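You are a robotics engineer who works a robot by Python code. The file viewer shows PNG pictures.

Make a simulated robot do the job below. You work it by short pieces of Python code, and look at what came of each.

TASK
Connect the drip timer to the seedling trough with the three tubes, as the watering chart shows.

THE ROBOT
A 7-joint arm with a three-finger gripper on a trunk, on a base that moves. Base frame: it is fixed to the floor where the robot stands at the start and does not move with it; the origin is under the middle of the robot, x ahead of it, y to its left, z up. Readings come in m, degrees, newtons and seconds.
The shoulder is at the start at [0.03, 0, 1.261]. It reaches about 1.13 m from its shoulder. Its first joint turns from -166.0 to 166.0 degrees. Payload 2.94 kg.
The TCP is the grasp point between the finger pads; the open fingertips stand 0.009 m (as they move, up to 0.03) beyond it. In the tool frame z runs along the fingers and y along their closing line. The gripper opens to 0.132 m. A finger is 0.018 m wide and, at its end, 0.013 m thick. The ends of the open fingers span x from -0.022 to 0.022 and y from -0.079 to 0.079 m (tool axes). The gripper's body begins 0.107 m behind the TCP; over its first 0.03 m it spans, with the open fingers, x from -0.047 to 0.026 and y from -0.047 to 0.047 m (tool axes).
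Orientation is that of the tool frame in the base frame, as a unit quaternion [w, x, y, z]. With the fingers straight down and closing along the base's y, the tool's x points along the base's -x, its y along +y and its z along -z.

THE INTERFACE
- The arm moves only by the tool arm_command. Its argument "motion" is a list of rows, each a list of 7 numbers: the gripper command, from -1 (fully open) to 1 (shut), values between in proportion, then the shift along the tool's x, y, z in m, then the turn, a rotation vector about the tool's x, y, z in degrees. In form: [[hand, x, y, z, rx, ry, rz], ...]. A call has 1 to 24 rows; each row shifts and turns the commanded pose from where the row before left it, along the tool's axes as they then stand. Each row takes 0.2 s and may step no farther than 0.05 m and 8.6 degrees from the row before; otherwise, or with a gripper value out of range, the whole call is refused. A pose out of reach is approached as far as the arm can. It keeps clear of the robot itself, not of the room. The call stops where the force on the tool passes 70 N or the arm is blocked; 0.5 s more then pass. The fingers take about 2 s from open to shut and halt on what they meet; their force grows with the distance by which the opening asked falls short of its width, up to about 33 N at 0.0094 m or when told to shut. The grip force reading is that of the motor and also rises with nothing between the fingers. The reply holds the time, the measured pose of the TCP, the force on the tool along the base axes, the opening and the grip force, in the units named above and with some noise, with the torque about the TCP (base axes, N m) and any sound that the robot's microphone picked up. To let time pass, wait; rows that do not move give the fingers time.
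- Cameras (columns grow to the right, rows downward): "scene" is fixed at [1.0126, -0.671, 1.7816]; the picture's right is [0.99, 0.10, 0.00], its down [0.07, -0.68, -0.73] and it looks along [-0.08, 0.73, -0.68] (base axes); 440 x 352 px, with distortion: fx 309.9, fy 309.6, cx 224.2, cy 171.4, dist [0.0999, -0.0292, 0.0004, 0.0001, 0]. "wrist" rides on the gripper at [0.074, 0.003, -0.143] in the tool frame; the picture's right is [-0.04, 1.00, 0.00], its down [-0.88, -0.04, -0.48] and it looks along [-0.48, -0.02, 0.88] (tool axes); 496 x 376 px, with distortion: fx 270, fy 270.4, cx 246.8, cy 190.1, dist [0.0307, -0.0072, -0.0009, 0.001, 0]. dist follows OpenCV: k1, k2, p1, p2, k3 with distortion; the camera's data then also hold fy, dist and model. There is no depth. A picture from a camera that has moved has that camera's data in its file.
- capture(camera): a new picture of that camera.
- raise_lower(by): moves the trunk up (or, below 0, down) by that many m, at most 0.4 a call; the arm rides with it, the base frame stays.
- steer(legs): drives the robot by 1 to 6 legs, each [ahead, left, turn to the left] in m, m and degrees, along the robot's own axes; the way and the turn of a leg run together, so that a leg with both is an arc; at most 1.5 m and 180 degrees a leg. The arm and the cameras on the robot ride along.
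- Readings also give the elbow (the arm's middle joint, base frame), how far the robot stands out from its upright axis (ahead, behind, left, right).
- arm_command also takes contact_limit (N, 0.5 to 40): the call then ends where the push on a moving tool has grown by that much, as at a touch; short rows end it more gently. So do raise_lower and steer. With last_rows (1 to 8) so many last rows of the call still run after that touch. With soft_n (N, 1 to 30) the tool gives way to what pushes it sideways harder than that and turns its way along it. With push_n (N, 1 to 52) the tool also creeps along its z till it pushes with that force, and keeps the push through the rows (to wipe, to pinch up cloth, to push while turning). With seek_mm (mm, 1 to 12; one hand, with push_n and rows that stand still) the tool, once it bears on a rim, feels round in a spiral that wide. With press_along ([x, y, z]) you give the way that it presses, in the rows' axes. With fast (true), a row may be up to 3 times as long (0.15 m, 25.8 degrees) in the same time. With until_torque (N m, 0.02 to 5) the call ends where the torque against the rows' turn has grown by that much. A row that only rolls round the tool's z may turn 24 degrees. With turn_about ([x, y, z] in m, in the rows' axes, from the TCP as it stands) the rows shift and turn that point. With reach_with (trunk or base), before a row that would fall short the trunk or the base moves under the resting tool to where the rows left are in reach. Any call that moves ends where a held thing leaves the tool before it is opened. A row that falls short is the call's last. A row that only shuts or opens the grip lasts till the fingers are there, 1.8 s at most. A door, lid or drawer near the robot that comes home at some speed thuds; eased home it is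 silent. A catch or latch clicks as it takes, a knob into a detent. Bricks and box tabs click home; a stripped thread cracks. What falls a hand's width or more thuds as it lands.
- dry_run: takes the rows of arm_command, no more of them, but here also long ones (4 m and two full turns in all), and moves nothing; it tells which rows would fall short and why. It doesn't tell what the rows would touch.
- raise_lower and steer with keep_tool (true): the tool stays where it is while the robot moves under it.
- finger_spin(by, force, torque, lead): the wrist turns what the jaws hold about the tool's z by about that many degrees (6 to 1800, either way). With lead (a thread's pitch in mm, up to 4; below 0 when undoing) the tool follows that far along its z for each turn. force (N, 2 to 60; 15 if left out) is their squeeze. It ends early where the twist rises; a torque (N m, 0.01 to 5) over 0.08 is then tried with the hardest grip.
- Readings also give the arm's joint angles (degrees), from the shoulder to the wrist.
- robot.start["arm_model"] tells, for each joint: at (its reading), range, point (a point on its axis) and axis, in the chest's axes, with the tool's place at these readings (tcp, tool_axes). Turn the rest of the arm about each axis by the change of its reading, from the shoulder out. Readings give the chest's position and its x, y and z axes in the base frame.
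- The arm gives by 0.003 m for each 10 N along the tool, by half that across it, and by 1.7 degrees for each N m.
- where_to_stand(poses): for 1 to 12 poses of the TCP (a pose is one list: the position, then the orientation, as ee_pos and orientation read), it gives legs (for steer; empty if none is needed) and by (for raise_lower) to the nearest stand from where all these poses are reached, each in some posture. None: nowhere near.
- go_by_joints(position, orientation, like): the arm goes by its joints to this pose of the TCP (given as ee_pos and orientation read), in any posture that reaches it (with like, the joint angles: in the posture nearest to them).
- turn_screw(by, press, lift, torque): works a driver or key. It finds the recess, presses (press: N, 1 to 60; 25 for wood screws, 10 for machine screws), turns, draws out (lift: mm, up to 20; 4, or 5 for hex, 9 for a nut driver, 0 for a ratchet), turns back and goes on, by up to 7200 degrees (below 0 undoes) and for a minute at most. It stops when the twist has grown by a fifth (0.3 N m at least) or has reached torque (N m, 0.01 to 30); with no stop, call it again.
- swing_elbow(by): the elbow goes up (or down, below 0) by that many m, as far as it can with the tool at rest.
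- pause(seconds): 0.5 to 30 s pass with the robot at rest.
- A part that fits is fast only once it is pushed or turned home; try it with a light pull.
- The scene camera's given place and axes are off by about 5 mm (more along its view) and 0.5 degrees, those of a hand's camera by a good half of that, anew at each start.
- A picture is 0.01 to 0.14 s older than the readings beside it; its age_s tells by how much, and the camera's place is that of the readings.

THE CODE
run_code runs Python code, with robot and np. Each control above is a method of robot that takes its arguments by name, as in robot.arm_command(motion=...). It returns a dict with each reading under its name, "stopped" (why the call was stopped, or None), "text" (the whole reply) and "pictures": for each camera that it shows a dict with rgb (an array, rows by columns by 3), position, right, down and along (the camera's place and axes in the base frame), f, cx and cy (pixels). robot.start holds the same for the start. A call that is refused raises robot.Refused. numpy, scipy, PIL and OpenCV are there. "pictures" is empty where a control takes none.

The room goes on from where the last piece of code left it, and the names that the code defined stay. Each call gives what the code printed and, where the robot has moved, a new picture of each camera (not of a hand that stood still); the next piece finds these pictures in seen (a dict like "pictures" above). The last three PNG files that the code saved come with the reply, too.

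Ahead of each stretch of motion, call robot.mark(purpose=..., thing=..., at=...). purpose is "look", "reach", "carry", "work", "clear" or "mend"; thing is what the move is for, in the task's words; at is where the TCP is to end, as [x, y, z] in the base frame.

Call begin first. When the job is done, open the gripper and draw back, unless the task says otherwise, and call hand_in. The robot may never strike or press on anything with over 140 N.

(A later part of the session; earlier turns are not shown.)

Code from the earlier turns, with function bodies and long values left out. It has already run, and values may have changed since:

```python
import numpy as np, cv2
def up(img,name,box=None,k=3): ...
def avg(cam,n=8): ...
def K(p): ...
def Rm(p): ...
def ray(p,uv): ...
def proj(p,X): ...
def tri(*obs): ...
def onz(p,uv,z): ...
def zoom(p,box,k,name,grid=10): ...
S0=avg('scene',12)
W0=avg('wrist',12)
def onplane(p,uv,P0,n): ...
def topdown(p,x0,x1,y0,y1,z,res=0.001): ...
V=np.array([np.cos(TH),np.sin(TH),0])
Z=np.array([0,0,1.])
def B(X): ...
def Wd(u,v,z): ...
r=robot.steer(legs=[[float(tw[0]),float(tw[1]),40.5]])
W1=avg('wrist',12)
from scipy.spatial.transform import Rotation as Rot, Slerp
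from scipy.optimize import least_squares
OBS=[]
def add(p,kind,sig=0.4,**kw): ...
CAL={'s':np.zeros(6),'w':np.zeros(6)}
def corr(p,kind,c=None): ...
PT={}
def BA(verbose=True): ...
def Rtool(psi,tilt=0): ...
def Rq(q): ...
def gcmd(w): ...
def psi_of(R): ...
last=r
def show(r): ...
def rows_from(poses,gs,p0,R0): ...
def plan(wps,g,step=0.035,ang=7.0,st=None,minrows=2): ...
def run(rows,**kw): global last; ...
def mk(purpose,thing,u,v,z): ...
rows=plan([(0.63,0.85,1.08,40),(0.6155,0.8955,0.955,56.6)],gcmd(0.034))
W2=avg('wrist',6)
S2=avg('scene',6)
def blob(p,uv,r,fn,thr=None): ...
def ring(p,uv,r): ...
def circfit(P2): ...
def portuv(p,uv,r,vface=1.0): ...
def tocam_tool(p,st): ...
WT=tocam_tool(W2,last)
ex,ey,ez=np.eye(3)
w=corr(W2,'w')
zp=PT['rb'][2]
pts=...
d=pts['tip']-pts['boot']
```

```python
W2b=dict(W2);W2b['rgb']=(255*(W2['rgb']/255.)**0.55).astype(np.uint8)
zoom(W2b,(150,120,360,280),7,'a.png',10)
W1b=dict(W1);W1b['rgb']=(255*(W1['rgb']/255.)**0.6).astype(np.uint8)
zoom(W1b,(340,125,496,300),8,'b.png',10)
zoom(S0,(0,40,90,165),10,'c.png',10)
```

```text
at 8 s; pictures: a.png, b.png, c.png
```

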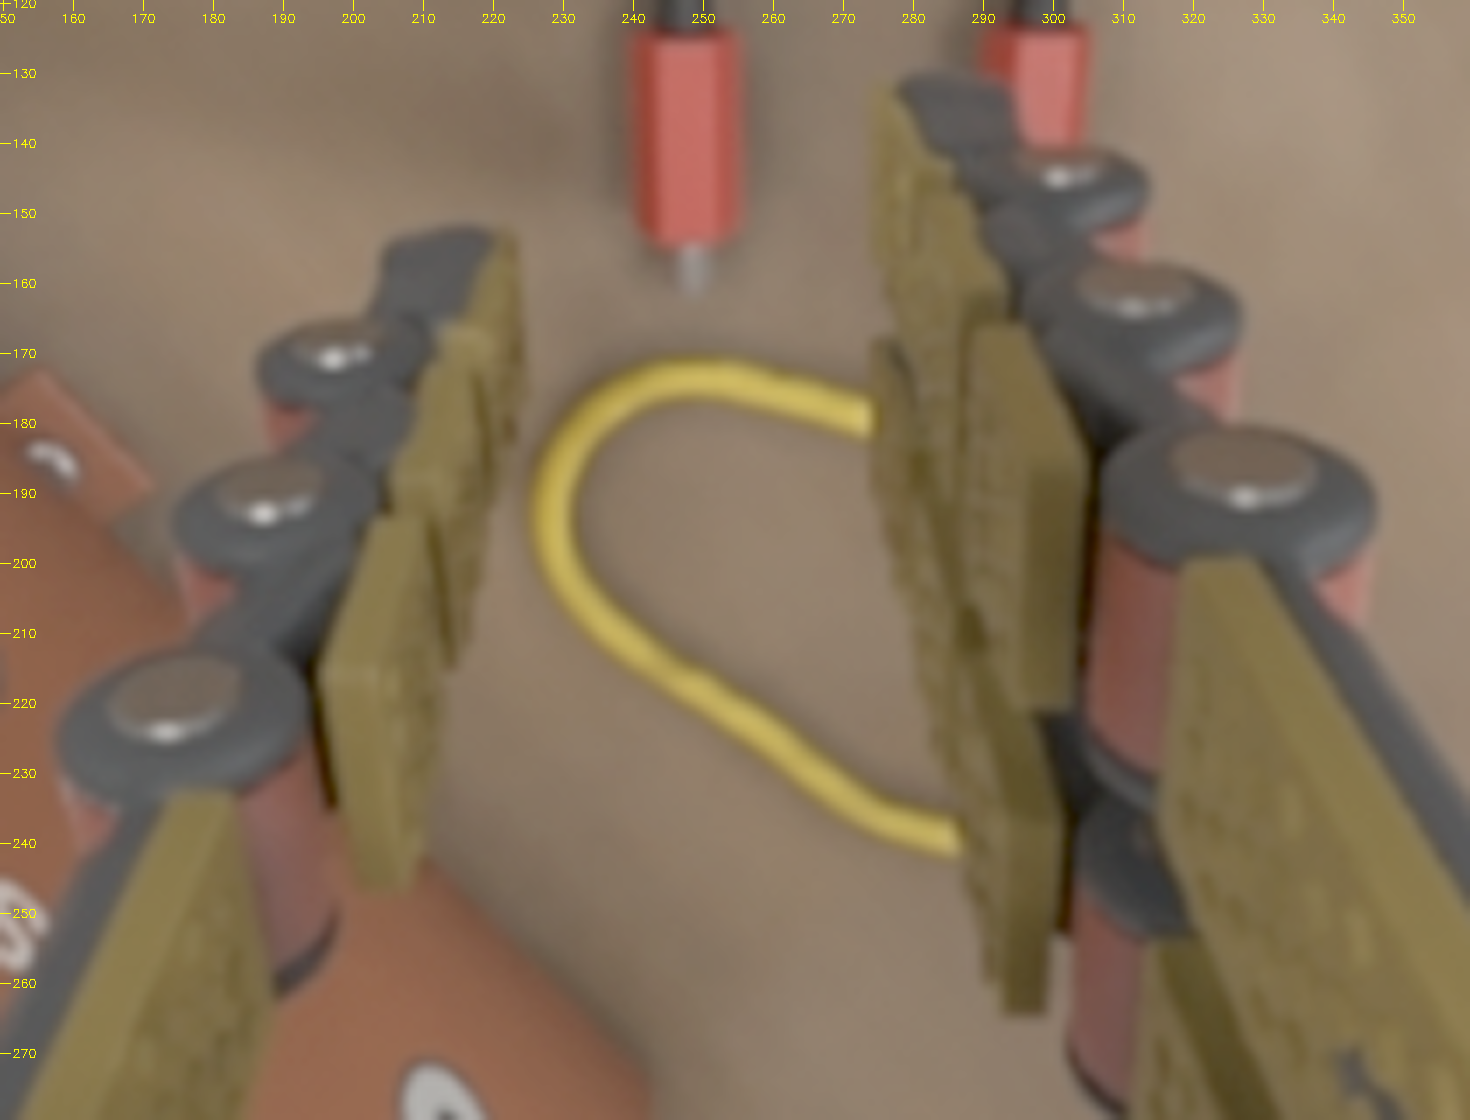

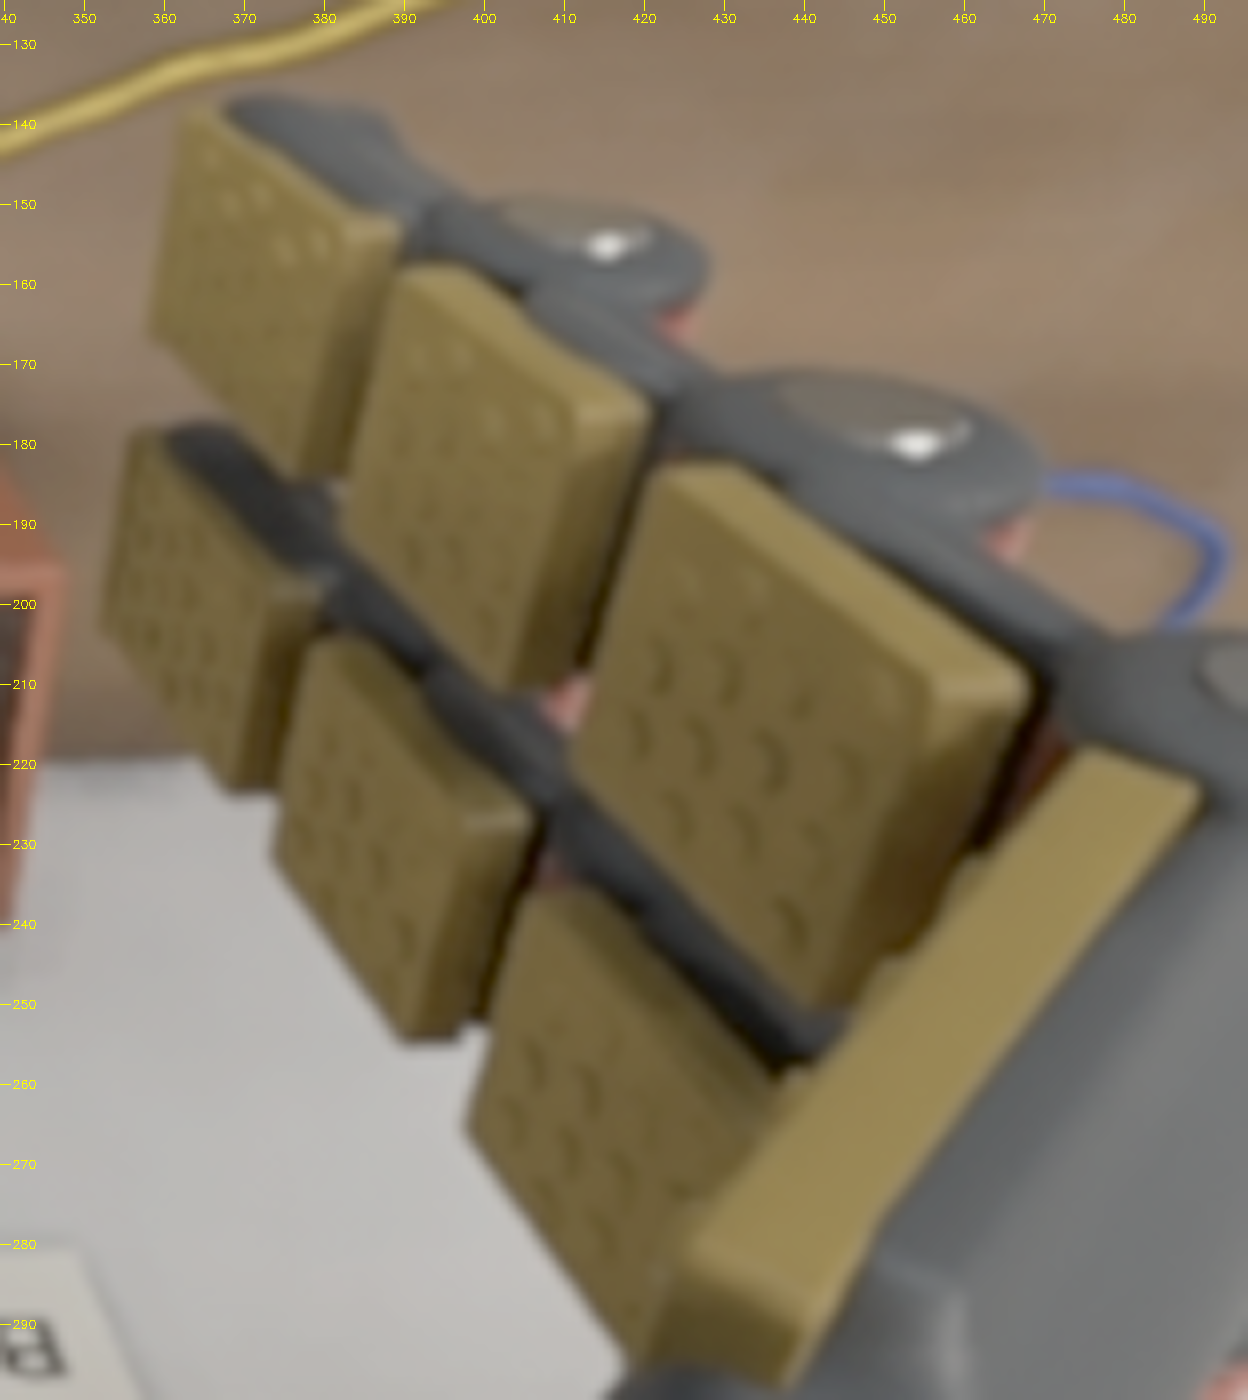

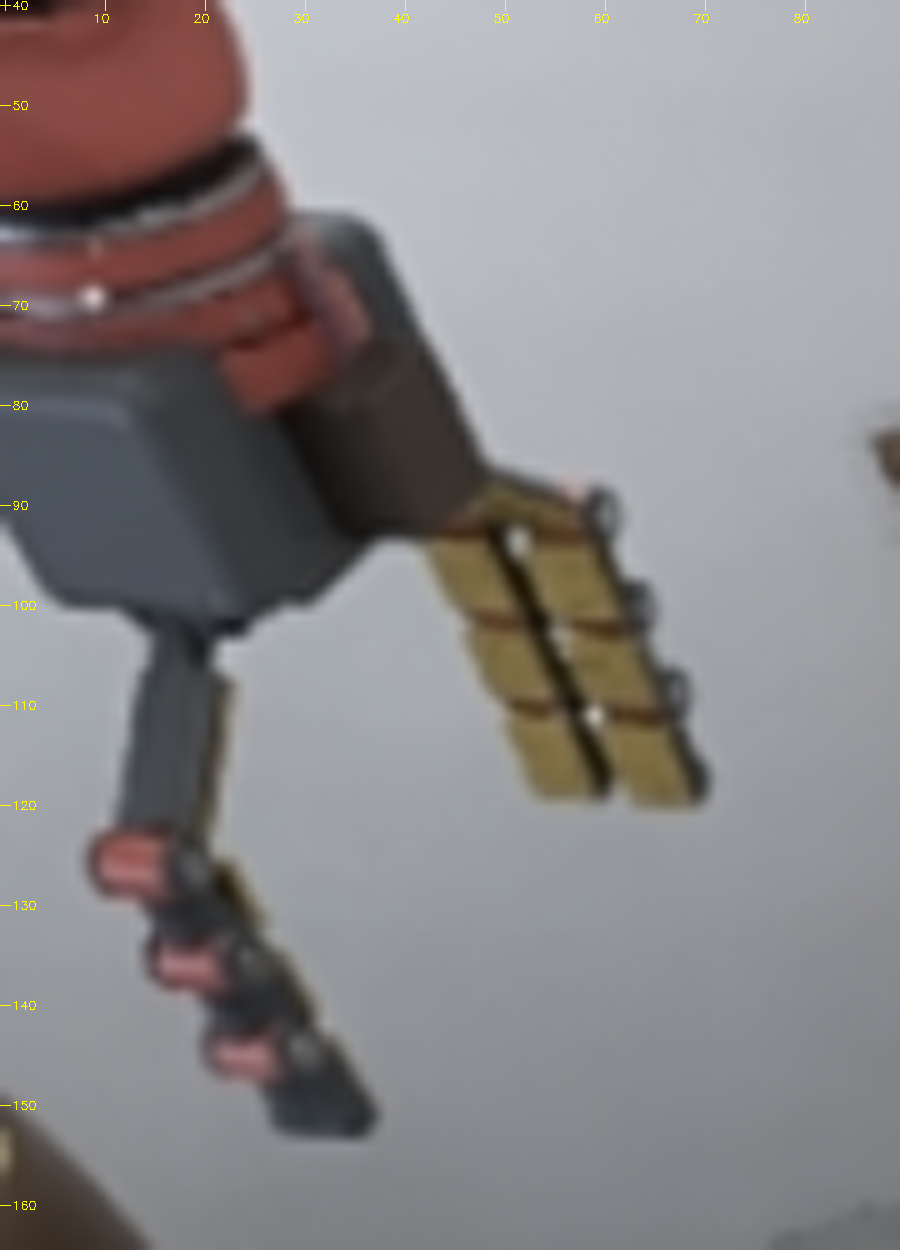

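```python
# use the fingers themselves to pin the camera's sideways offset
WT0=dict(WT);WT0['position']=WT['position']-np.array([0,0.0017,0])
for n,uv in(('RF rear tip',(362,138.5)),('RF front tip',(358,166)),('FF rear tip',(355.5,179)),('FF front tip',(352,203)),('RF rear pad1 top',(383,154.5)),('RF front pad1 top',(376,184)),('RF pad2 top',(411,177)),('RF pad3 top',(455,212))):
    print(n,onplane(WT0,uv,0.066*ey,ey))
zoom(dict(rgb=(255*(W1['rgb']/255.)**0.6).astype(np.uint8)),(50,155,160,300),8,'a.png',10)
for n,uv in(('T rear tip',(140,168)),('T front tip',(147,194))):
    print(n,onplane(WT0,uv,-0.066*ey,ey))
for ut,uf in(((198,168.5),(301.5,142.5)),((187.8,189),(311.7,160.3)),((174.3,218.7),(327.3,186))):
    o,d=ray(WT0,ut);o2,d2=ray(WT0,uf)
    M=np.array([1,-1,1]);o=o*M+[0.013,0,0];d=d*M
    A=sum(np.eye(3)-np.outer(k,k) for k in(d,d2));b=(np.eye(3)-np.outer(d,d))@o+(np.eye(3)-np.outer(d2,d2))@o2
    print('knuckle cap',np.linalg.solve(A,b))
```

```text
RF rear tip [0.0212 0.066  0.009 ]
RF front tip [0.0044 0.066  0.008 ]
FF rear tip [-0.0045  0.066   0.0085]
FF front tip [-0.0214  0.066   0.0076]
RF rear pad1 top [ 0.0219  0.066  -0.0183]
RF front pad1 top [ 0.0054  0.066  -0.0176]
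RF pad2 top [ 0.0221  0.066  -0.0438]
RF pad3 top [ 0.0223  0.066  -0.0698]
T rear tip [ 0.0085 -0.066   0.0079]
T front tip [-0.01   -0.066   0.0085]
knuckle cap [0.0231 0.0295 0.0005]
knuckle cap [ 0.0224  0.0306 -0.0232]
knuckle cap [ 0.0219  0.0314 -0.0487]
at 8 s; pictures: a.png
```

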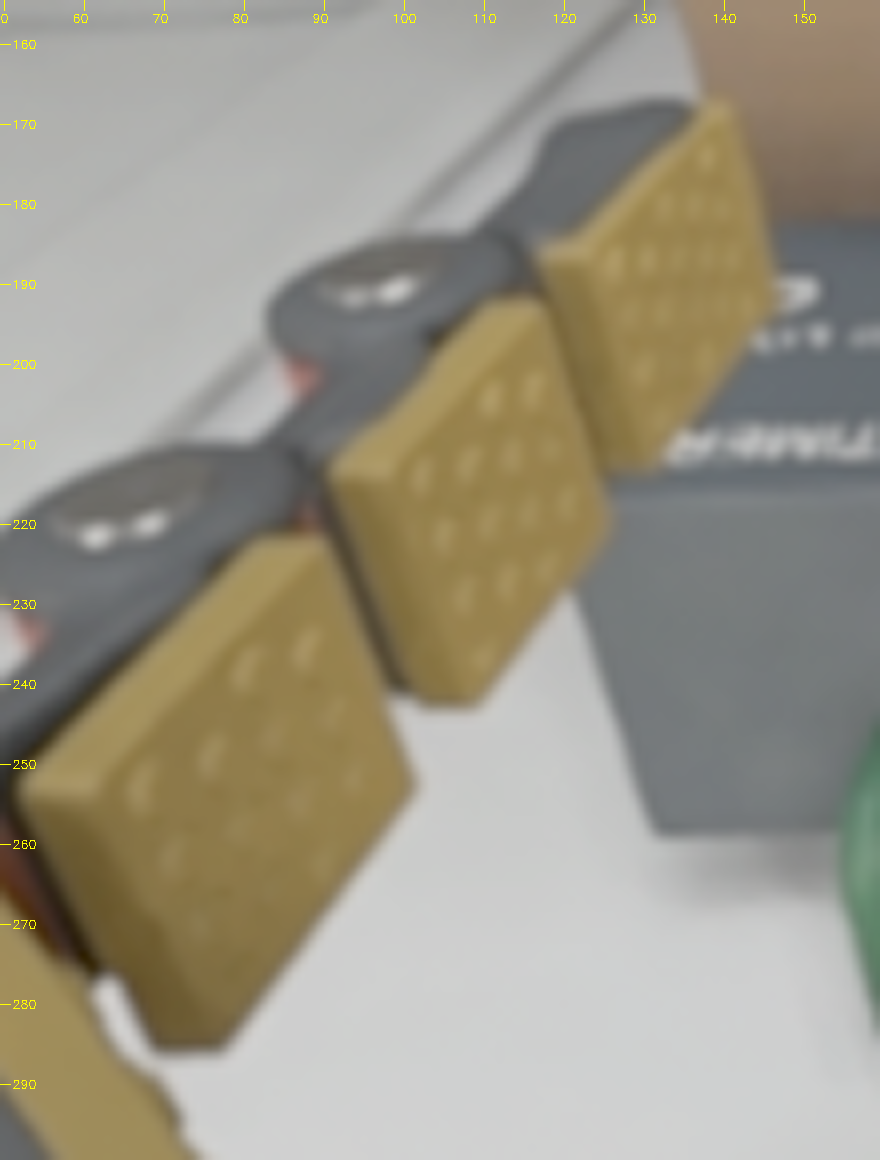

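```python
st2=dict(last)
def intool(p,st):
    R=Rq(st['orientation']);q=dict(p);q['position']=R.T@(p['position']-np.array(st['ee_pos']))
    for k in('right','down','along'): q[k]=R.T@p[k]
    return q
WTraw=intool(W2,st2);print(WTraw['position'])
WTraw['position']=np.array([0.074,0.003,-0.143])*.5+WTraw['position']*.5
FO=[((0.0215,0.066,0.0085),(362,138.5)),((0.0045,0.066,0.0085),(358,166)),((-0.0045,0.066,0.0085),(355.5,179)),((-0.0215,0.066,0.0085),(352,203)),((0.0085,-0.066,0.0085),(140.5,168)),((-0.0085,-0.066,0.0085),(147,193)),
((0.0215,0.017,0.0293),(274,131.5)),((-0.0045,0.017,0.0293),(274,168)),((0.0085,-0.017,0.0293),(223.3,152.5))]
def BA(verbose=True):
    names=[n for n in dict.fromkeys(o[2] for o in OBS) if sum(o[2]==n for o in OBS)>1]
    x0=np.concatenate([np.zeros(12)]+[tri(*[(o[0],o[3]) for o in OBS if o[2]==n])[0] for n in names])
    def f(x):
        c={'s':x[:6],'w':x[6:12]};X=dict(zip(names,x[12:].reshape(-1,3)));res=[];cache={}
        for p,k,n,uv,sg in OBS:
            if n not in X: continue
            if id(p) not in cache: cache[id(p)]=corr(p,k,c[k])
            res+=list((proj(cache[id(p)],X[n])[0]-uv)/sg)
        wt=corr(WTraw,'w',c['w'])
        for Xp,uv in FO: res+=list((proj(wt,Xp)[0]-uv)/np.array([0.8,1.5]))
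        res+=list(x[:3]/np.array([.004,.004,.007]))+list(x[3:6]/np.radians(.4))+list(x[6:9]/.0025)+list(x[9:12]/np.radians(.25))
        return np.array(res)
    s=least_squares(f,x0,x_scale=0.001)
    CAL['s']=s.x[:6];CAL['w']=s.x[6:12]
    C=np.linalg.inv(s.jac.T@s.jac);sd=np.sqrt(np.diag(C))
    for i,n in enumerate(names):
        PT[n]=s.x[12+3*i:15+3*i]
        if verbose: print(n,B(PT[n]),sd[12+3*i:15+3*i])
    print('rms',np.sqrt(np.mean(s.fun**2)),'max',np.abs(s.fun).max(),{k:np.r_[v[:3]*1000,np.degrees(v[3:])].round(2) for k,v in CAL.items()})
BA()
wt=corr(WTraw,'w')
print([ (proj(wt,a)[0]-b).round(1) for a,b in FO])
w=corr(W2,'w');zp=PT['rb'][2]
for n,uv,dz in(('reartop',(247.5,125.3),.006),('fronttop',(248,154.7),.006),('tip',(248.6,161.8),0),('boot',(247,115.5),0)): print(n,B(onz(w,uv,zp+dz)))
```

```text
[ 0.0742  0.0047 -0.1424]
ra [0.5906 0.8623 0.8676] [0.0009 0.0009 0.0018]
rb [0.6165 0.8987 0.8667] [0.0004 0.0006 0.0017]
ya [0.3227 0.8262 0.8674] [0.0011 0.0014 0.0017]
yb [0.3062 0.8694 0.8624] [0.0017 0.0049 0.0069]
bean [0.5298 1.0028 0.9085] [0.0004 0.0012 0.0013]
squash [0.6297 1.0013 0.9095] [0.0013 0.002  0.0031]
corn [0.729  1.0017 0.9079] [0.0016 0.0008 0.0022]
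short [0.8167 1.0007 0.9086] [0.0019 0.0012 0.0033]
med [0.864  1.0002 0.9084] [0.002  0.0011 0.0032]
sc1 [0.6293 0.9993 0.8632] [0.0016 0.0022 0.0043]
sc2 [0.8639 0.9966 0.8637] [0.002  0.0011 0.0035]
btA [0.3935 0.9967 0.8649] [0.0009 0.0015 0.0015]
btB [0.403  1.039  0.8652] [0.002  0.0021 0.0024]
rms 0.3444006870882994 max 0.9141007166211068 {'s': array([-0.  ,  2.92, -0.86,  0.23,  0.  , -0.22]), 'w': array([-1.44,  1.08,  0.13,  0.17,  0.18,  0.18])}
[array([0.5, 0. ]), array([-0.2, -0.1]), array([0.1, 0.2]), array([-0.4, -0.4]), array([ 0.1, -0.1]), array([-0.2, -0.8]), array([-0.1,  0.3]), array([-0.4,  0.5]), array([0.1, 0.2])]
reartop [0.6276 0.8911 0.8727]
fronttop [0.6061 0.9061 0.8727]
tip [0.5983 0.9111 0.8667]
boot [0.6333 0.8875 0.8667]
at 8 s; pictures: none, as the robot has not moved
```

```python
TILT=2.0;BACK=0.0245;ZG=0.8925
def hv(psi): return np.array([-np.sin(np.radians(psi)),np.cos(np.radians(psi))])
def grasp_pose(front,psi):
    q=np.array(front[:2])-hv(psi)*(BACK+0.0255*np.sin(np.radians(TILT)));return (q[0],q[1],ZG,psi,TILT)
gp=grasp_pose((0.6061,0.9061),56.0);print(gp)
mk('reach','red tube, first plug',*gp[:3])
run(plan([(gp[0],gp[1],0.915,gp[3],TILT),gp],gcmd(0.030),step=0.02))
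W3=avg('wrist',4);st3=dict(last)
def gam(p,g=0.6): return dict(rgb=(255*(p['rgb']/255.)**g).astype(np.uint8))
zoom(gam(W3),(190,100,320,230),9,'a.png',10)
```

```text
(np.float64(0.6271492118753542), np.float64(0.8919021273172528), 0.8925, 56.0, 2.0)
t 9.2 uvz [0.6258 0.8893 0.8929] psi 55.8 z [-0.0329  0.0198 -0.9993] F [ 0.1  0.  -0.4] T [-0.01 -0.01  0.02] open 0.0301 grip 0.1 stopped None
    joint angles: [2.0, 31.3, 31.5, 91.4, 4.5, 24.6, -62.7] | joints allow a turn about the tool's z of: [230.0, -110.0]
at 9 s; pictures: scene, wrist, a.png
```

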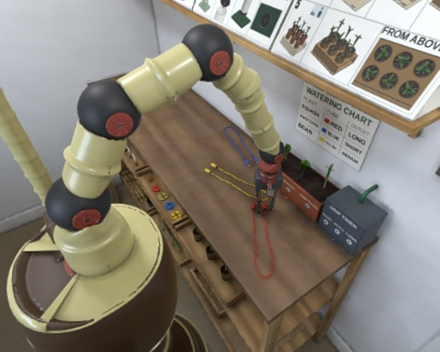

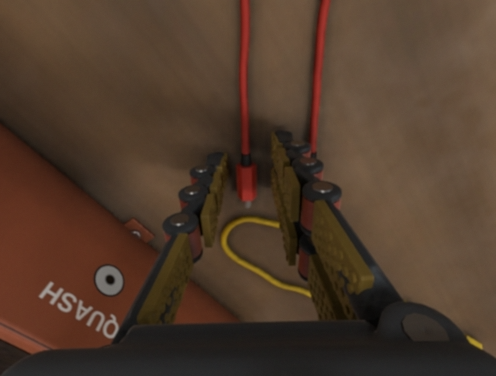

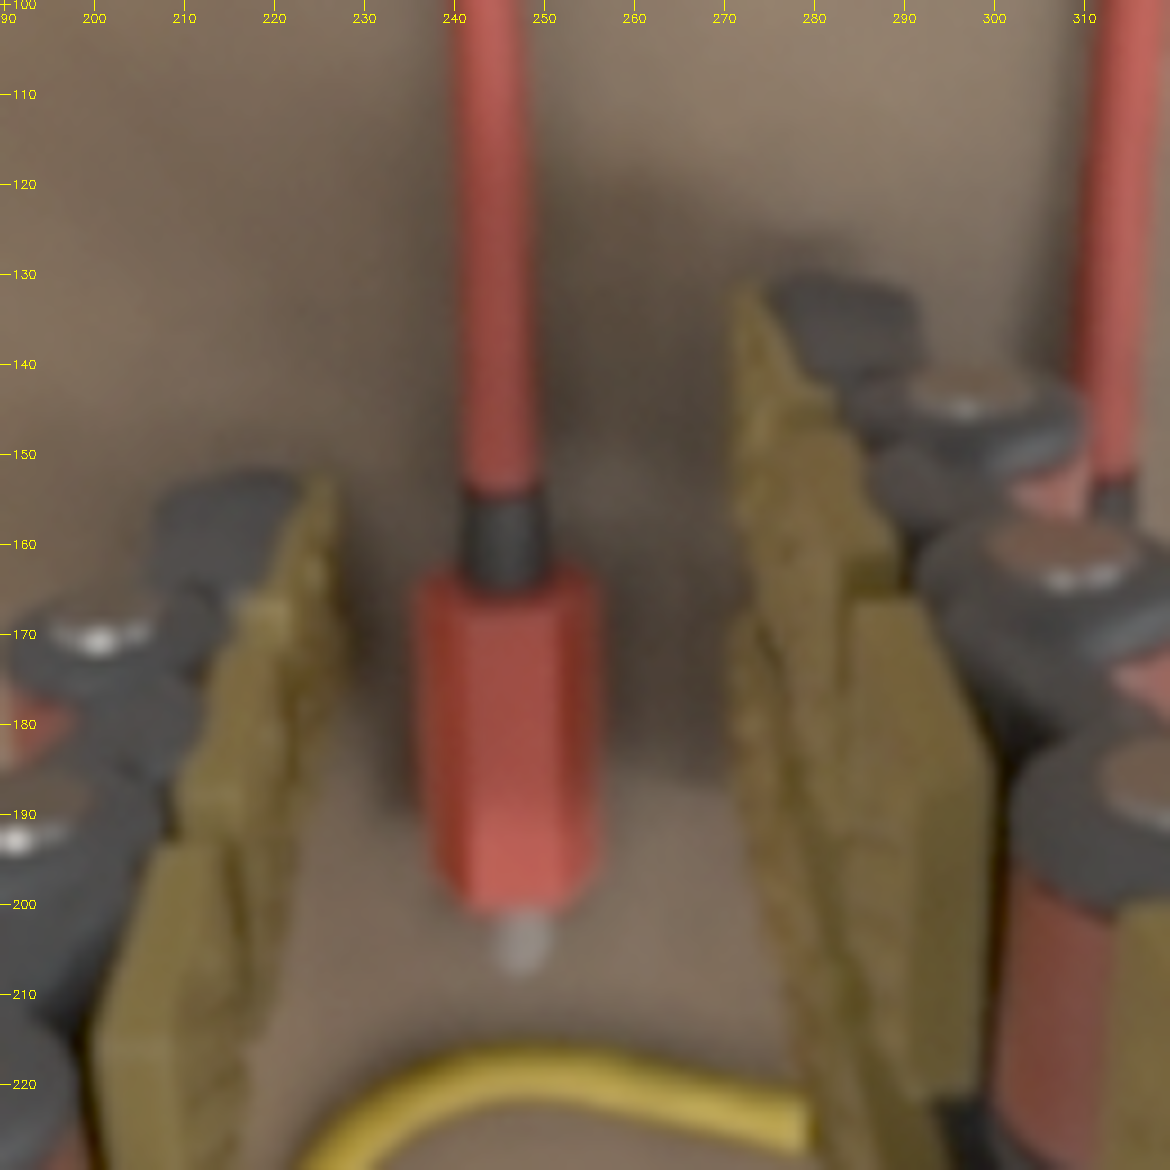

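```python
c=robot.capture(camera='wrist');print({k:v for k,v in c.items() if k!='pictures'})
for nm,p,st in(('0',W0,robot.start),('1',W1,r),('2',W2,st2),('3',W3,st3)):
    q=intool(p,st);print(nm,q['position'],q['right'],q['down'],q['along'])
```

```text
{'stopped': None, 'text': 'taken', 'taken': ''}
0 [ 0.074   0.0036 -0.1427] [-0.0439  0.9991  0.0004] [-0.8778 -0.0383 -0.4774] [-0.4769 -0.0212  0.8786]
1 [ 0.0725  0.0017 -0.1435] [-0.0439  0.999  -0.0009] [-0.8799 -0.0391 -0.4735] [-0.473  -0.02    0.8808]
2 [ 0.0742  0.0047 -0.1424] [-0.0434  0.9991  0.0003] [-0.8784 -0.038  -0.4765] [-0.476  -0.0209  0.8792]
3 [ 0.0729  0.0019 -0.1431] [-0.0418  0.9991 -0.0005] [-0.8801 -0.037  -0.4733] [-0.4729 -0.0193  0.8809]
at 9 s; pictures: none, as the robot has not moved
```

```python
print('seen',B(seen['wrist']['position']),seen['wrist']['along'])
print('reply pic',{k:(B(v['position']),v['along']) for k,v in last['pictures'].items()})
print('W3',B(W3['position']))
for i in range(5):
    p=robot.capture(camera='wrist')['pictures']['wrist'];print(B(p['position']),p['along'],p['age_s'])
p=robot.start['pictures']['wrist'];q=intool(p,robot.start);print(q['position'],q['right'],q['down'],q['along'])
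print(last['text'])
```

```text
seen [0.6897 0.844  1.0331] [-0.0384  0.5052 -0.8622]
reply pic {}
W3 [0.6897 0.844  1.0331]
[0.6897 0.844  1.0331] [-0.0384  0.5052 -0.8622] 0.029
[0.6897 0.844  1.0331] [-0.0384  0.5052 -0.8622] 0.029
[0.6897 0.844  1.0331] [-0.0384  0.5052 -0.8622] 0.029
[0.6897 0.844  1.0331] [-0.0384  0.5052 -0.8622] 0.029
[0.6897 0.844  1.0331] [-0.0384  0.5052 -0.8622] 0.029
[ 0.074   0.0036 -0.1427] [-0.0439  0.9991  0.0004] [-0.8778 -0.0383 -0.4774] [-0.4769 -0.0212  0.8786]
clock: 9.2
ee_pos: [1.0827, 0.1017, 0.8929]
orientation: [-0.012, 0.745, -0.667, -0.015]
wrist_force: [0.1, -0.1, -0.4]
wrist_torque: [-0.01, 0.0, 0.02]
opening: 0.0301
grip_force: 0.1
joint angles: [2.0, 31.3, 31.5, 91.4, 4.5, 24.6, -62.7]
elbow: [0.907, -0.0439, 1.5188]
joints allow a turn about the tool's z of: [230.0, -110.0]
trunk travel left (down, up): [-0.325, 0.215]
robot x, y, heading: [0.6212, -0.2735, 40.0]
stands out: [0.643, 0.29, 0.286, 0.27]
chest position: [0.6251, -0.2647, 1.2599]
chest axes: [[0.7676, 0.6409, -0.0054], [-0.6409, 0.7676, -0.0008], [0.0037, 0.0041, 1.0]]
at 9 s; pictures: none, as the robot has not moved
```

```python
WTraw=intool(robot.start['pictures']['wrist'],robot.start);WTraw['position']=np.array([0.074,0.0033,-0.1428])
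def orth(R): a,_,b=np.linalg.svd(R);return a@b
def pose_of(p):
    R=orth(Rm(p)).T@orth(Rm(WTraw));t=p['position']-R@WTraw['position']
    q=Rot.from_matrix(R).as_quat();return dict(ee_pos=t,orientation=[q[3],q[0],q[1],q[2]],R=R)
def cur(): return pose_of(robot.capture(camera='wrist')['pictures']['wrist'])
def pr(s): print('TCP',B(s['ee_pos']),'psi %.2f'%psi_of(s['R']),'z',B(s['R'][:,2]))
for p in (W1,W2,W3): pr(pose_of(p))
o=portuv(W3,(108,280),20);print(o)
add(W3,'w',sig=0.4,squash=o[0][0])
add(W2,'w',sig=0.4,rbF=(248,154.7),rbR=(247.5,125.3))
add(W3,'w',sig=0.4,rbF=(247,200.8),rbR=(246,166.5))
add(W1,'w',sig=0.7,rbF=(283,138.6),rbR=(272,132.2))
BA()
wt=corr(WTraw,'w');s=pose_of(W3)
for n in('rbF','rbR'): print(n,s['R'].T@(PT[n]-s['ee_pos']))
w=corr(W3,'w')
for n,uv in(('rearL',(235.7,163.5)),('rearR',(256.3,163)),('frontL',(237.7,196.5)),('frontR',(256,196)),('tip',(247.6,207.5)),('boot',(245.3,154))):
    print(n,s['R'].T@(onz(w,uv,PT['rbF'][2]-0.006)-s['ee_pos']))
```

```text
TCP [0.6737 0.793  1.2977] psi -0.63 z [-0.0022 -0.0062 -1.    ]
TCP [0.6169 0.8965 0.9559] psi 56.42 z [ 0.005  -0.0021 -1.    ]
TCP [0.626  0.8905 0.8929] psi 55.94 z [-0.0297  0.0163 -0.9994]
[(array([109.3132, 279.541 ]), array([0.6307, 0.9116]), np.float64(0.009456711045288517)), (array([109.753 , 279.2626]), array([0.6305, 0.9112]), np.float64(0.0034837024903382956))]
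ra [0.5909 0.8623 0.8672] [0.0009 0.0009 0.0018]
rb [0.6166 0.8982 0.867 ] [0.0004 0.0006 0.0017]
ya [0.324  0.8257 0.8677] [0.001  0.0014 0.0016]
yb [0.3073 0.8689 0.8621] [0.0016 0.0049 0.0069]
bean [0.5297 1.0021 0.9086] [0.0004 0.0012 0.0013]
squash [0.6301 0.9997 0.9113] [0.0006 0.0009 0.001 ]
corn [0.729  1.0018 0.9074] [0.0016 0.0008 0.0021]
short [0.8168 1.0005 0.9095] [0.0018 0.0012 0.0032]
med [0.8641 1.0001 0.9094] [0.0019 0.0011 0.0031]
sc1 [0.6297 0.9989 0.8639] [0.0015 0.0022 0.0043]
sc2 [0.864  0.9964 0.8649] [0.0019 0.0011 0.0034]
btA [0.3934 0.996  0.8646] [0.0009 0.0015 0.0015]
btB [0.4029 1.0386 0.8644] [0.002  0.0021 0.0024]
rbF [0.6068 0.9057 0.8744] [0.0003 0.001  0.0018]
rbR [0.6281 0.8909 0.8733] [0.0003 0.0008 0.002 ]
rms 0.5001642929164095 max 1.5462480787535782 {'s': array([ 0.02,  2.78, -0.17,  0.27,  0.01, -0.1 ]), 'w': array([-0.4 ,  0.56,  0.08,  0.22,  0.31,  0.3 ])}
rbF [-0.0238 -0.0019  0.0193]
rbR [ 0.0022 -0.0015  0.0195]
rearL [ 0.0024 -0.0088  0.0244]
rearR [0.0022 0.005  0.0244]
frontL [-0.0236 -0.009   0.0252]
frontR [-0.0237  0.0042  0.0253]
tip [-0.0334 -0.0023  0.0256]
boot [ 0.009  -0.0021  0.0242]
at 9 s; pictures: none, as the robot has not moved
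```

```python
run([[gcmd(0.030),0.0006,-0.0018,0.0004,0,0,0],[1,0,0,0,0,0,0],[1,0,0,0,0,0,0]])
W4=avg('wrist',4);pr(pose_of(W4))
zoom(gam(W4),(200,110,300,230),10,'a.png',10)
```

```text
t 10.7 uvz [0.6253 0.8902 0.8929] psi 55.8 z [-0.0287  0.0183 -0.9994] F [-0.1 -0.2  0.8] T [-0.03  0.05  0.01] open 0.0139 grip 33.1 stopped None
    mean force: [-0.29, -0.14, 0.91] | joint angles: [2.1, 31.5, 31.4, 91.1, 4.4, 24.9, -62.7] | joints allow a turn about the tool's z of: [230.0, -110.0]
TCP [0.6275 0.8909 0.8935] psi 55.98 z [-0.0285  0.015  -0.9995]
at 11 s; pictures: scene, wrist, a.png
```

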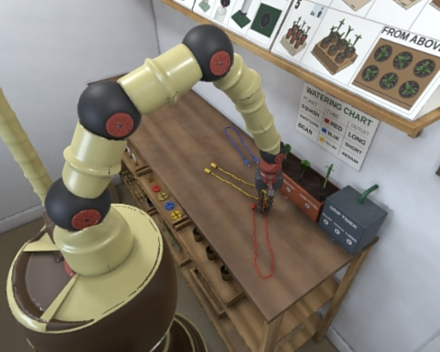

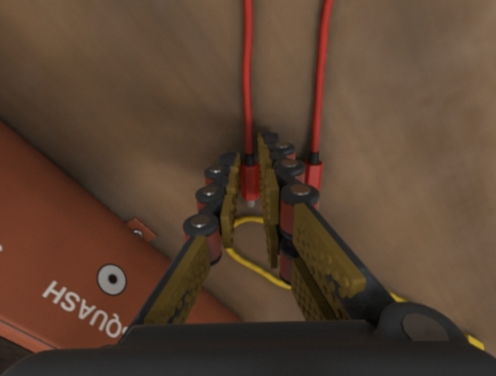

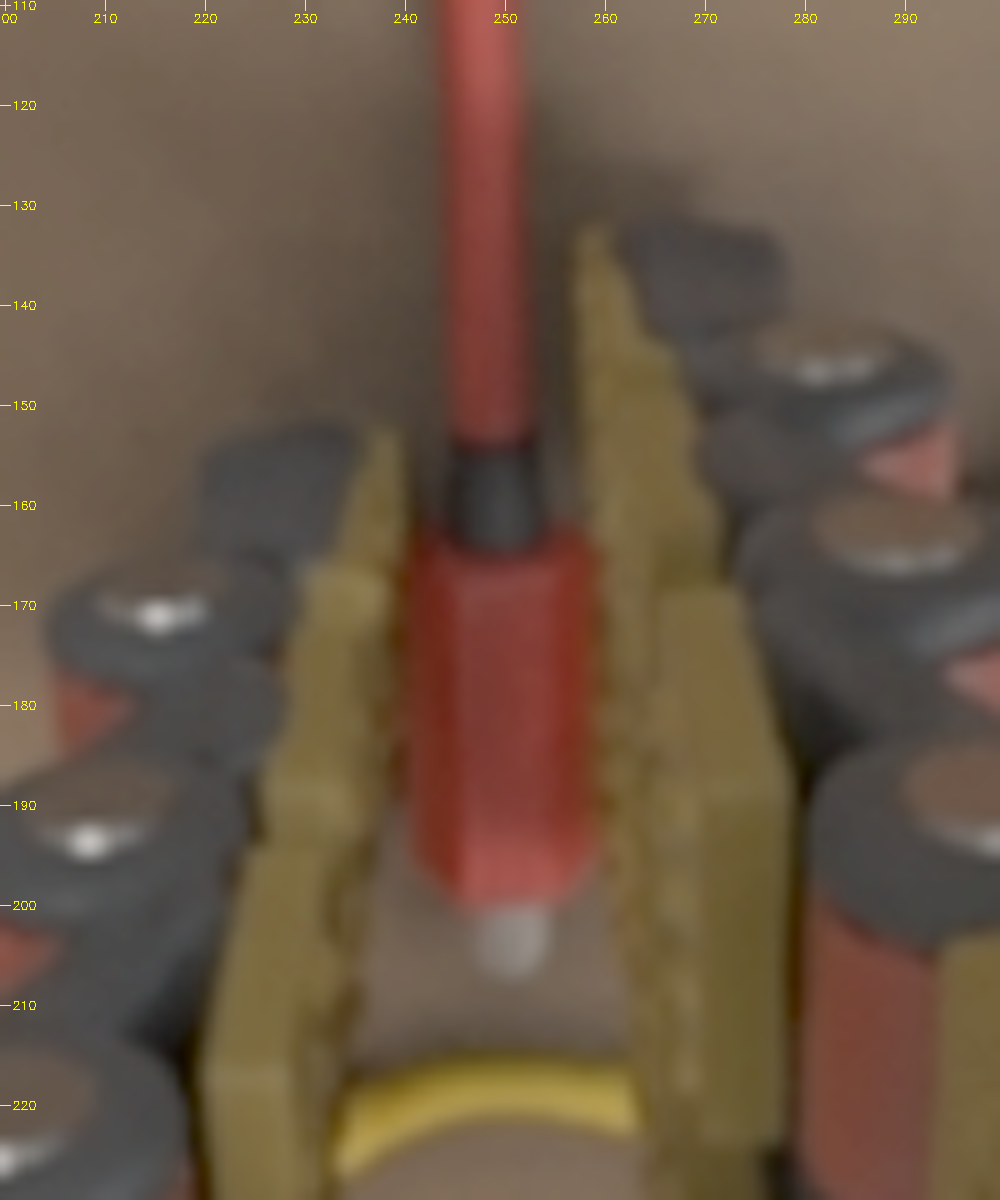

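```python
EST=None
def fuse(pred,ms,wp=0.4):
    ws=([wp] if pred is not None else [])+[(1-(wp if pred is not None else 0))/len(ms)]*len(ms)
    al=([pred] if pred is not None else [])+ms
    t=sum(w*np.array(a['ee_pos']) for w,a in zip(ws,al));R=orth(sum(w*Rq(a['orientation']) for w,a in zip(ws,al)))
    q=Rot.from_matrix(R).as_quat();return dict(ee_pos=t,orientation=[q[3],q[0],q[1],q[2]],R=R)
def integ(st,rows):
    p=np.array(st['ee_pos']);R=Rq(st['orientation'])
    for r_ in rows: p=p+R@np.array(r_[1:4]);R=R@Rot.from_rotvec(np.radians(r_[4:7])).as_matrix()
    q=Rot.from_matrix(R).as_quat();return dict(ee_pos=p,orientation=[q[3],q[0],q[1],q[2]],R=R)
EST=fuse(integ(fuse(None,[st3,pose_of(W3)]),[[0,0.0006,-0.0018,0.0004,0,0,0]]),[last,pose_of(W4)]);pr(EST)
def go(rows,**kw):
    global EST
    pred=integ(EST,rows);r_=run(rows,**kw)
    free=not r_['stopped'] and 'push_n' not in kw and 'soft_n' not in kw
    EST=fuse(pred if free else None,[r_,cur()],0.3);pr(EST);return r_
def mv(wps,g,**kw): return go(plan(wps,g,st=EST,**kw))
print('long',B(onplane(corr(S0,'s'),(348.6,241.3),1.0*V,V)),B(PT['med']))
TIP=np.array([-0.0335,0,0.0252])
def tcp_for(tipuvz,psi=0,tilt=TILT,tip=None):
    t=B(Wd(*tipuvz)-Rtool(psi,tilt)@(TIP if tip is None else tip));return (t[0],t[1],t[2],psi,tilt)
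goal=tcp_for((0.912,0.972,0.9095));print(goal)
mk('carry','red tube, first plug, to the LONG outlet',*tcp_for((0.912,1.01,0.9095))[:3])
rows=plan([(0.632,0.889,0.925,56,TILT),(0.75,0.895,0.955,30,TILT),(0.885,0.915,0.942,4,TILT),goal],1,st=EST,step=0.028)
print(len(rows),robot.dry_run(motion=rows)['text'])
go(rows)
W5=avg('wrist',4)
zoom(gam(W5),(170,140,330,290),8,'a.png',10)
```

```text
TCP [0.6268 0.8908 0.8929] psi 55.89 z [-0.0297  0.0172 -0.9994]
long [0.9128 1.     0.91  ] [0.8641 1.0001 0.9094]
(np.float64(0.9119999999999999), np.float64(0.9376409399779572), np.float64(0.9335155157013474), 0, 2.0)
14 every row is in reach
t 14.6 uvz [0.9131 0.9376 0.9333] psi 0.5 z [-0.001   0.0323 -0.9995] F [-0.2 -0.4 -1.2] T [ 0.02  0.01 -0.02] open 0.0139 grip 33.4 stopped None
    joint angles: [26.3, 40.9, 23.3, 75.1, 1.7, 38.8, -28.7] | joints allow a turn about the tool's z of: [200.0, -140.0]
TCP [0.9125 0.9375 0.933 ] psi 0.36 z [-0.0011  0.0326 -0.9995]
at 15 s; pictures: scene, wrist, a.png
```

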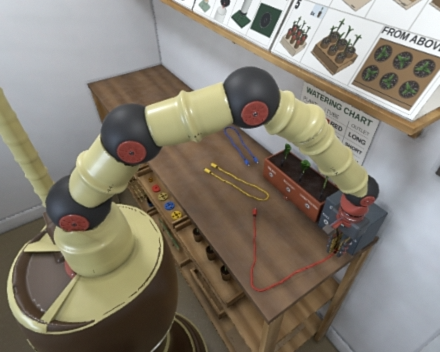

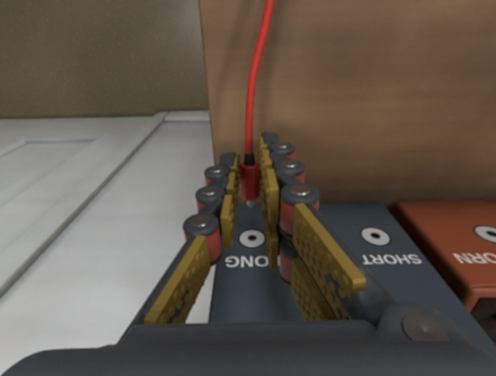

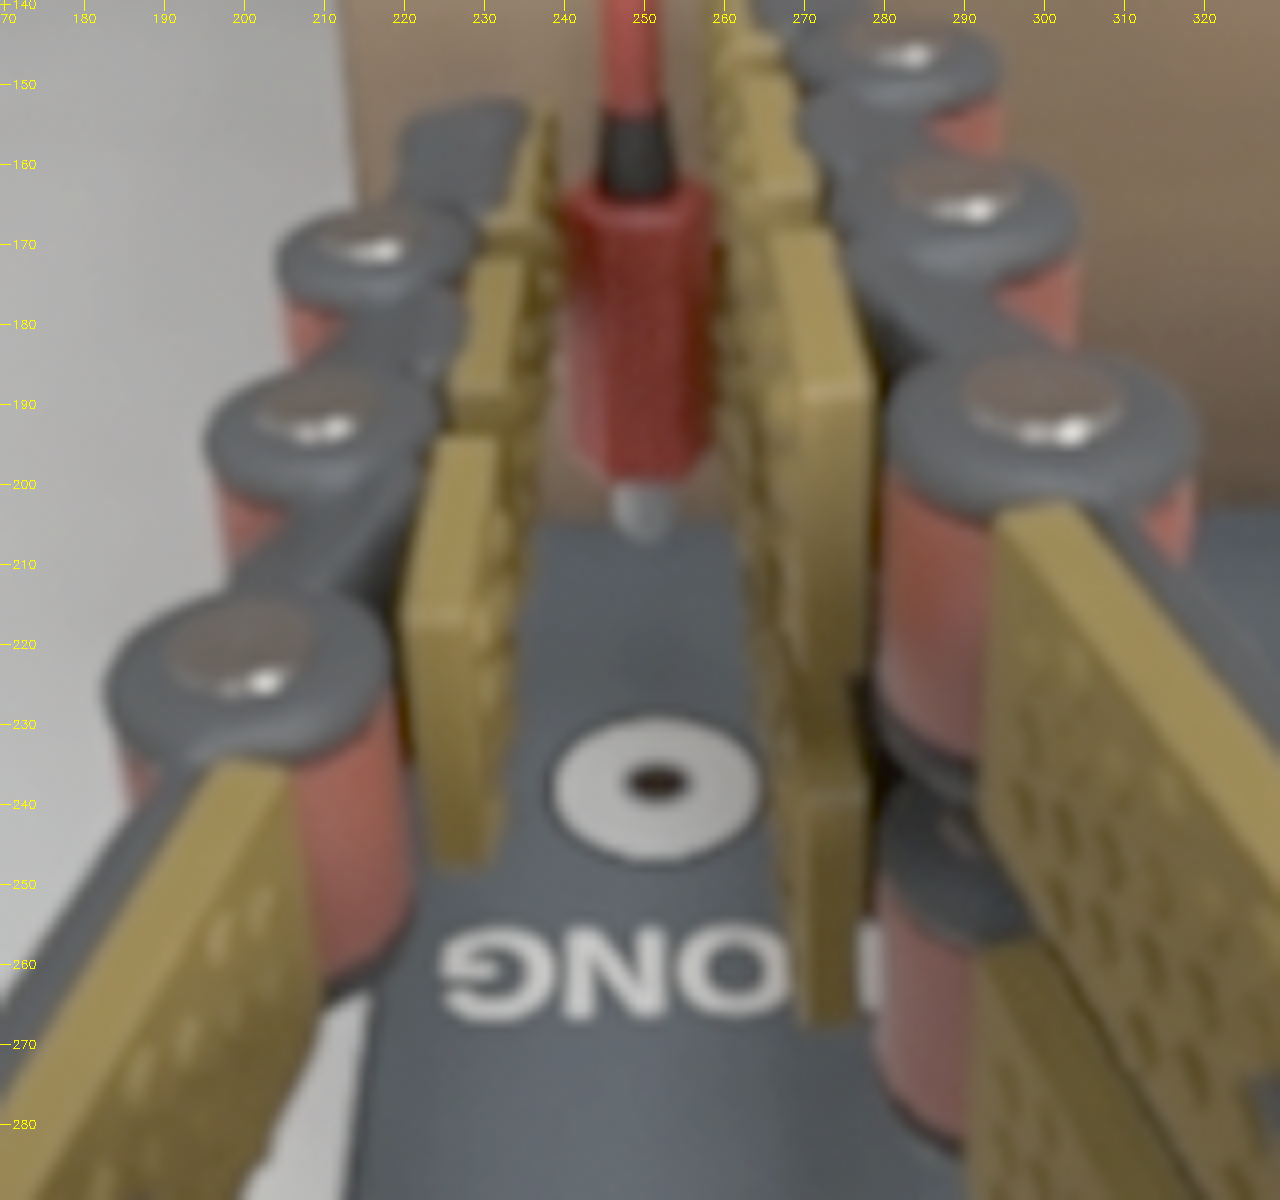

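```python
def ring(p,uv,r):
    k=8
    x,y=int(round(uv[0])),int(round(uv[1]));a=p['rgb'][max(0,y-r):y+r+1,max(0,x-r):x+r+1];x0=max(0,x-r);y0=max(0,y-r)
    g=cv2.resize(a[...,2].astype(np.float32),None,fx=k,fy=k,interpolation=cv2.INTER_CUBIC)
    thr=(np.percentile(g,92)+np.percentile(g,25))/2
    cs,h=cv2.findContours((g>thr).astype(np.uint8),cv2.RETR_CCOMP,cv2.CHAIN_APPROX_NONE)
    c0=np.array([(uv[0]-x0+.5)*k,(uv[1]-y0+.5)*k]);out=[]
    for i,c in enumerate(cs):
        if len(c)>20 and cv2.pointPolygonTest(c,tuple(map(float,c0)),False)>0:
            out.append((cv2.contourArea(c),(c[:,0]+.5)/k-.5+[x0,y0]))
    out.sort(key=lambda t:-t[0]);return [o[1] for o in out]
oL=portuv(W5,(251.5,237.5),17);oS=portuv(W5,(375,236),19);print(oL,oS,sep='\n')
print(portuv(W3,(108,280),20),portuv(W4,(112,279),20),portuv(W2,(32.5,113),24),sep='\n')
add(W5,'w',sig=0.8,long=oL[0][0],short=oS[0][0])
BA()
pr(pose_of(W5))
w=corr(W5,'w')
for uv in((244,204.7),(258,204.8),(325,203),(380,203.5),(410,202),(480,201)): print('foot',B(onz(w,uv,0.861)))
wt=corr(WTraw,'w')
for n,uv,z in(('reartop',(249,166.3),.019),('fronttop',(249.8,199.8),.019),('tip',(250,207.2),.025),('boot',(248.7,153.5),.025)): print(n,onplane(wt,uv,z*ez,ez))
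```

```text
[(array([251.2742, 237.9131]), array([0.9122, 0.9083]), np.float64(0.009882405032980665)), (array([251.8248, 237.3346]), array([0.9118, 0.9077]), np.float64(0.003463906643398387))]
[(array([374.9066, 235.6059]), array([0.8163, 0.9085]), np.float64(0.009772592925415895)), (array([374.9991, 235.157 ]), array([0.8161, 0.908 ]), np.float64(0.003562351240929631))]
[(array([109.3223, 279.5378]), array([0.6302, 0.9111]), np.float64(0.009599849849182298)), (array([109.7336, 279.2638]), array([0.63  , 0.9108]), np.float64(0.0033519059861560813))]
[(array([111.8626, 278.7952]), array([0.6304, 0.9105]), np.float64(0.009662375532513237)), (array([112.3933, 278.5732]), array([0.6302, 0.9101]), np.float64(0.0033588430134642963))]
[(array([ 32.204 , 113.1284]), array([0.7283, 0.9098]), np.float64(0.00973125751754729)), (array([ 32.7664, 112.9538]), array([0.7283, 0.9092]), np.float64(0.0033574646814317896))]
ra [0.5908 0.8622 0.8671] [0.0009 0.0009 0.0018]
rb [0.6165 0.8982 0.8667] [0.0004 0.0006 0.0017]
ya [0.3236 0.8257 0.8674] [0.001  0.0013 0.0016]
yb [0.3071 0.8689 0.8622] [0.0016 0.0049 0.0069]
bean [0.5297 1.0022 0.9084] [0.0004 0.0012 0.0013]
squash [0.6302 0.9996 0.9113] [0.0006 0.0009 0.001 ]
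corn [0.729  1.0016 0.9075] [0.0015 0.0008 0.002 ]
short [0.8166 1.     0.9089] [0.0007 0.0011 0.0014]
med [0.8641 0.9999 0.909 ] [0.0017 0.0011 0.0027]
long [0.9122 1.0009 0.9074] [0.0034 0.0031 0.0054]
sc1 [0.6296 0.9989 0.8635] [0.0015 0.0021 0.0041]
sc2 [0.864  0.9962 0.8644] [0.0017 0.0011 0.003 ]
btA [0.3934 0.996  0.8645] [0.0009 0.0015 0.0015]
btB [0.403  1.0385 0.8644] [0.002  0.0021 0.0024]
rbF [0.6068 0.9057 0.8744] [0.0003 0.001  0.0018]
rbR [0.628  0.8908 0.8733] [0.0003 0.0008 0.002 ]
rms 0.49501775146463184 max 1.5984340552922305 {'s': array([-0.13,  2.94, -0.09,  0.26,  0.01, -0.17]), 'w': array([-0.42,  0.67,  0.15,  0.19,  0.29,  0.27])}
TCP [0.9123 0.9371 0.9324] psi 0.54 z [-0.0021  0.031  -0.9995]
foot [0.9186 0.9999 0.861 ]
foot [0.9054 1.0004 0.861 ]
foot [0.843  1.0002 0.861 ]
foot [0.7923 1.0023 0.861 ]
foot [0.7655 1.0014 0.861 ]
foot [0.7036 1.0022 0.861 ]
reartop [0.0024 0.0001 0.019 ]
fronttop [-0.023  -0.0003  0.019 ]
tip [-0.0329 -0.0005  0.025 ]
boot [0.0089 0.0002 0.025 ]
at 15 s; pictures: none, as the robot has not moved
```

```python
def rel(duvz,g=1,n=1,dpsi=0,dtilt=0):
    R=EST['R'];d=R.T@Wd(*duvz)/n
    rv=R.T@(np.radians(dpsi)*Z)+np.array([0,-np.radians(dtilt),0])
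    return [[g]+list(map(float,d))+list(map(float,np.degrees(rv)/n))]*n
go(rel((-0.0003,0.017,0.0015))+rel((0,0.007,0)))
W6=avg('wrist',4);pr(pose_of(W6))
zoom(gam(W6),(220,175,280,235),18,'a.png',5)
```

```text
t 15.5 uvz [0.9139 0.9635 0.9339] psi 0.5 z [-0.0022  0.0348 -0.9994] F [ 0.6  0.8 -0.2] T [0.01 0.02 0.01] open 0.0139 grip 33.1 stopped None
    joint angles: [25.5, 43.7, 21.6, 71.2, 1.6, 41.5, -27.8] | joints allow a turn about the tool's z of: [200.0, -140.0]
TCP [0.914  0.9628 0.9347] psi 0.46 z [-0.0017  0.0333 -0.9994]
TCP [0.9158 0.9631 0.9357] psi 0.54 z [-0.0018  0.0325 -0.9995]
at 16 s; pictures: scene, wrist, a.png
```

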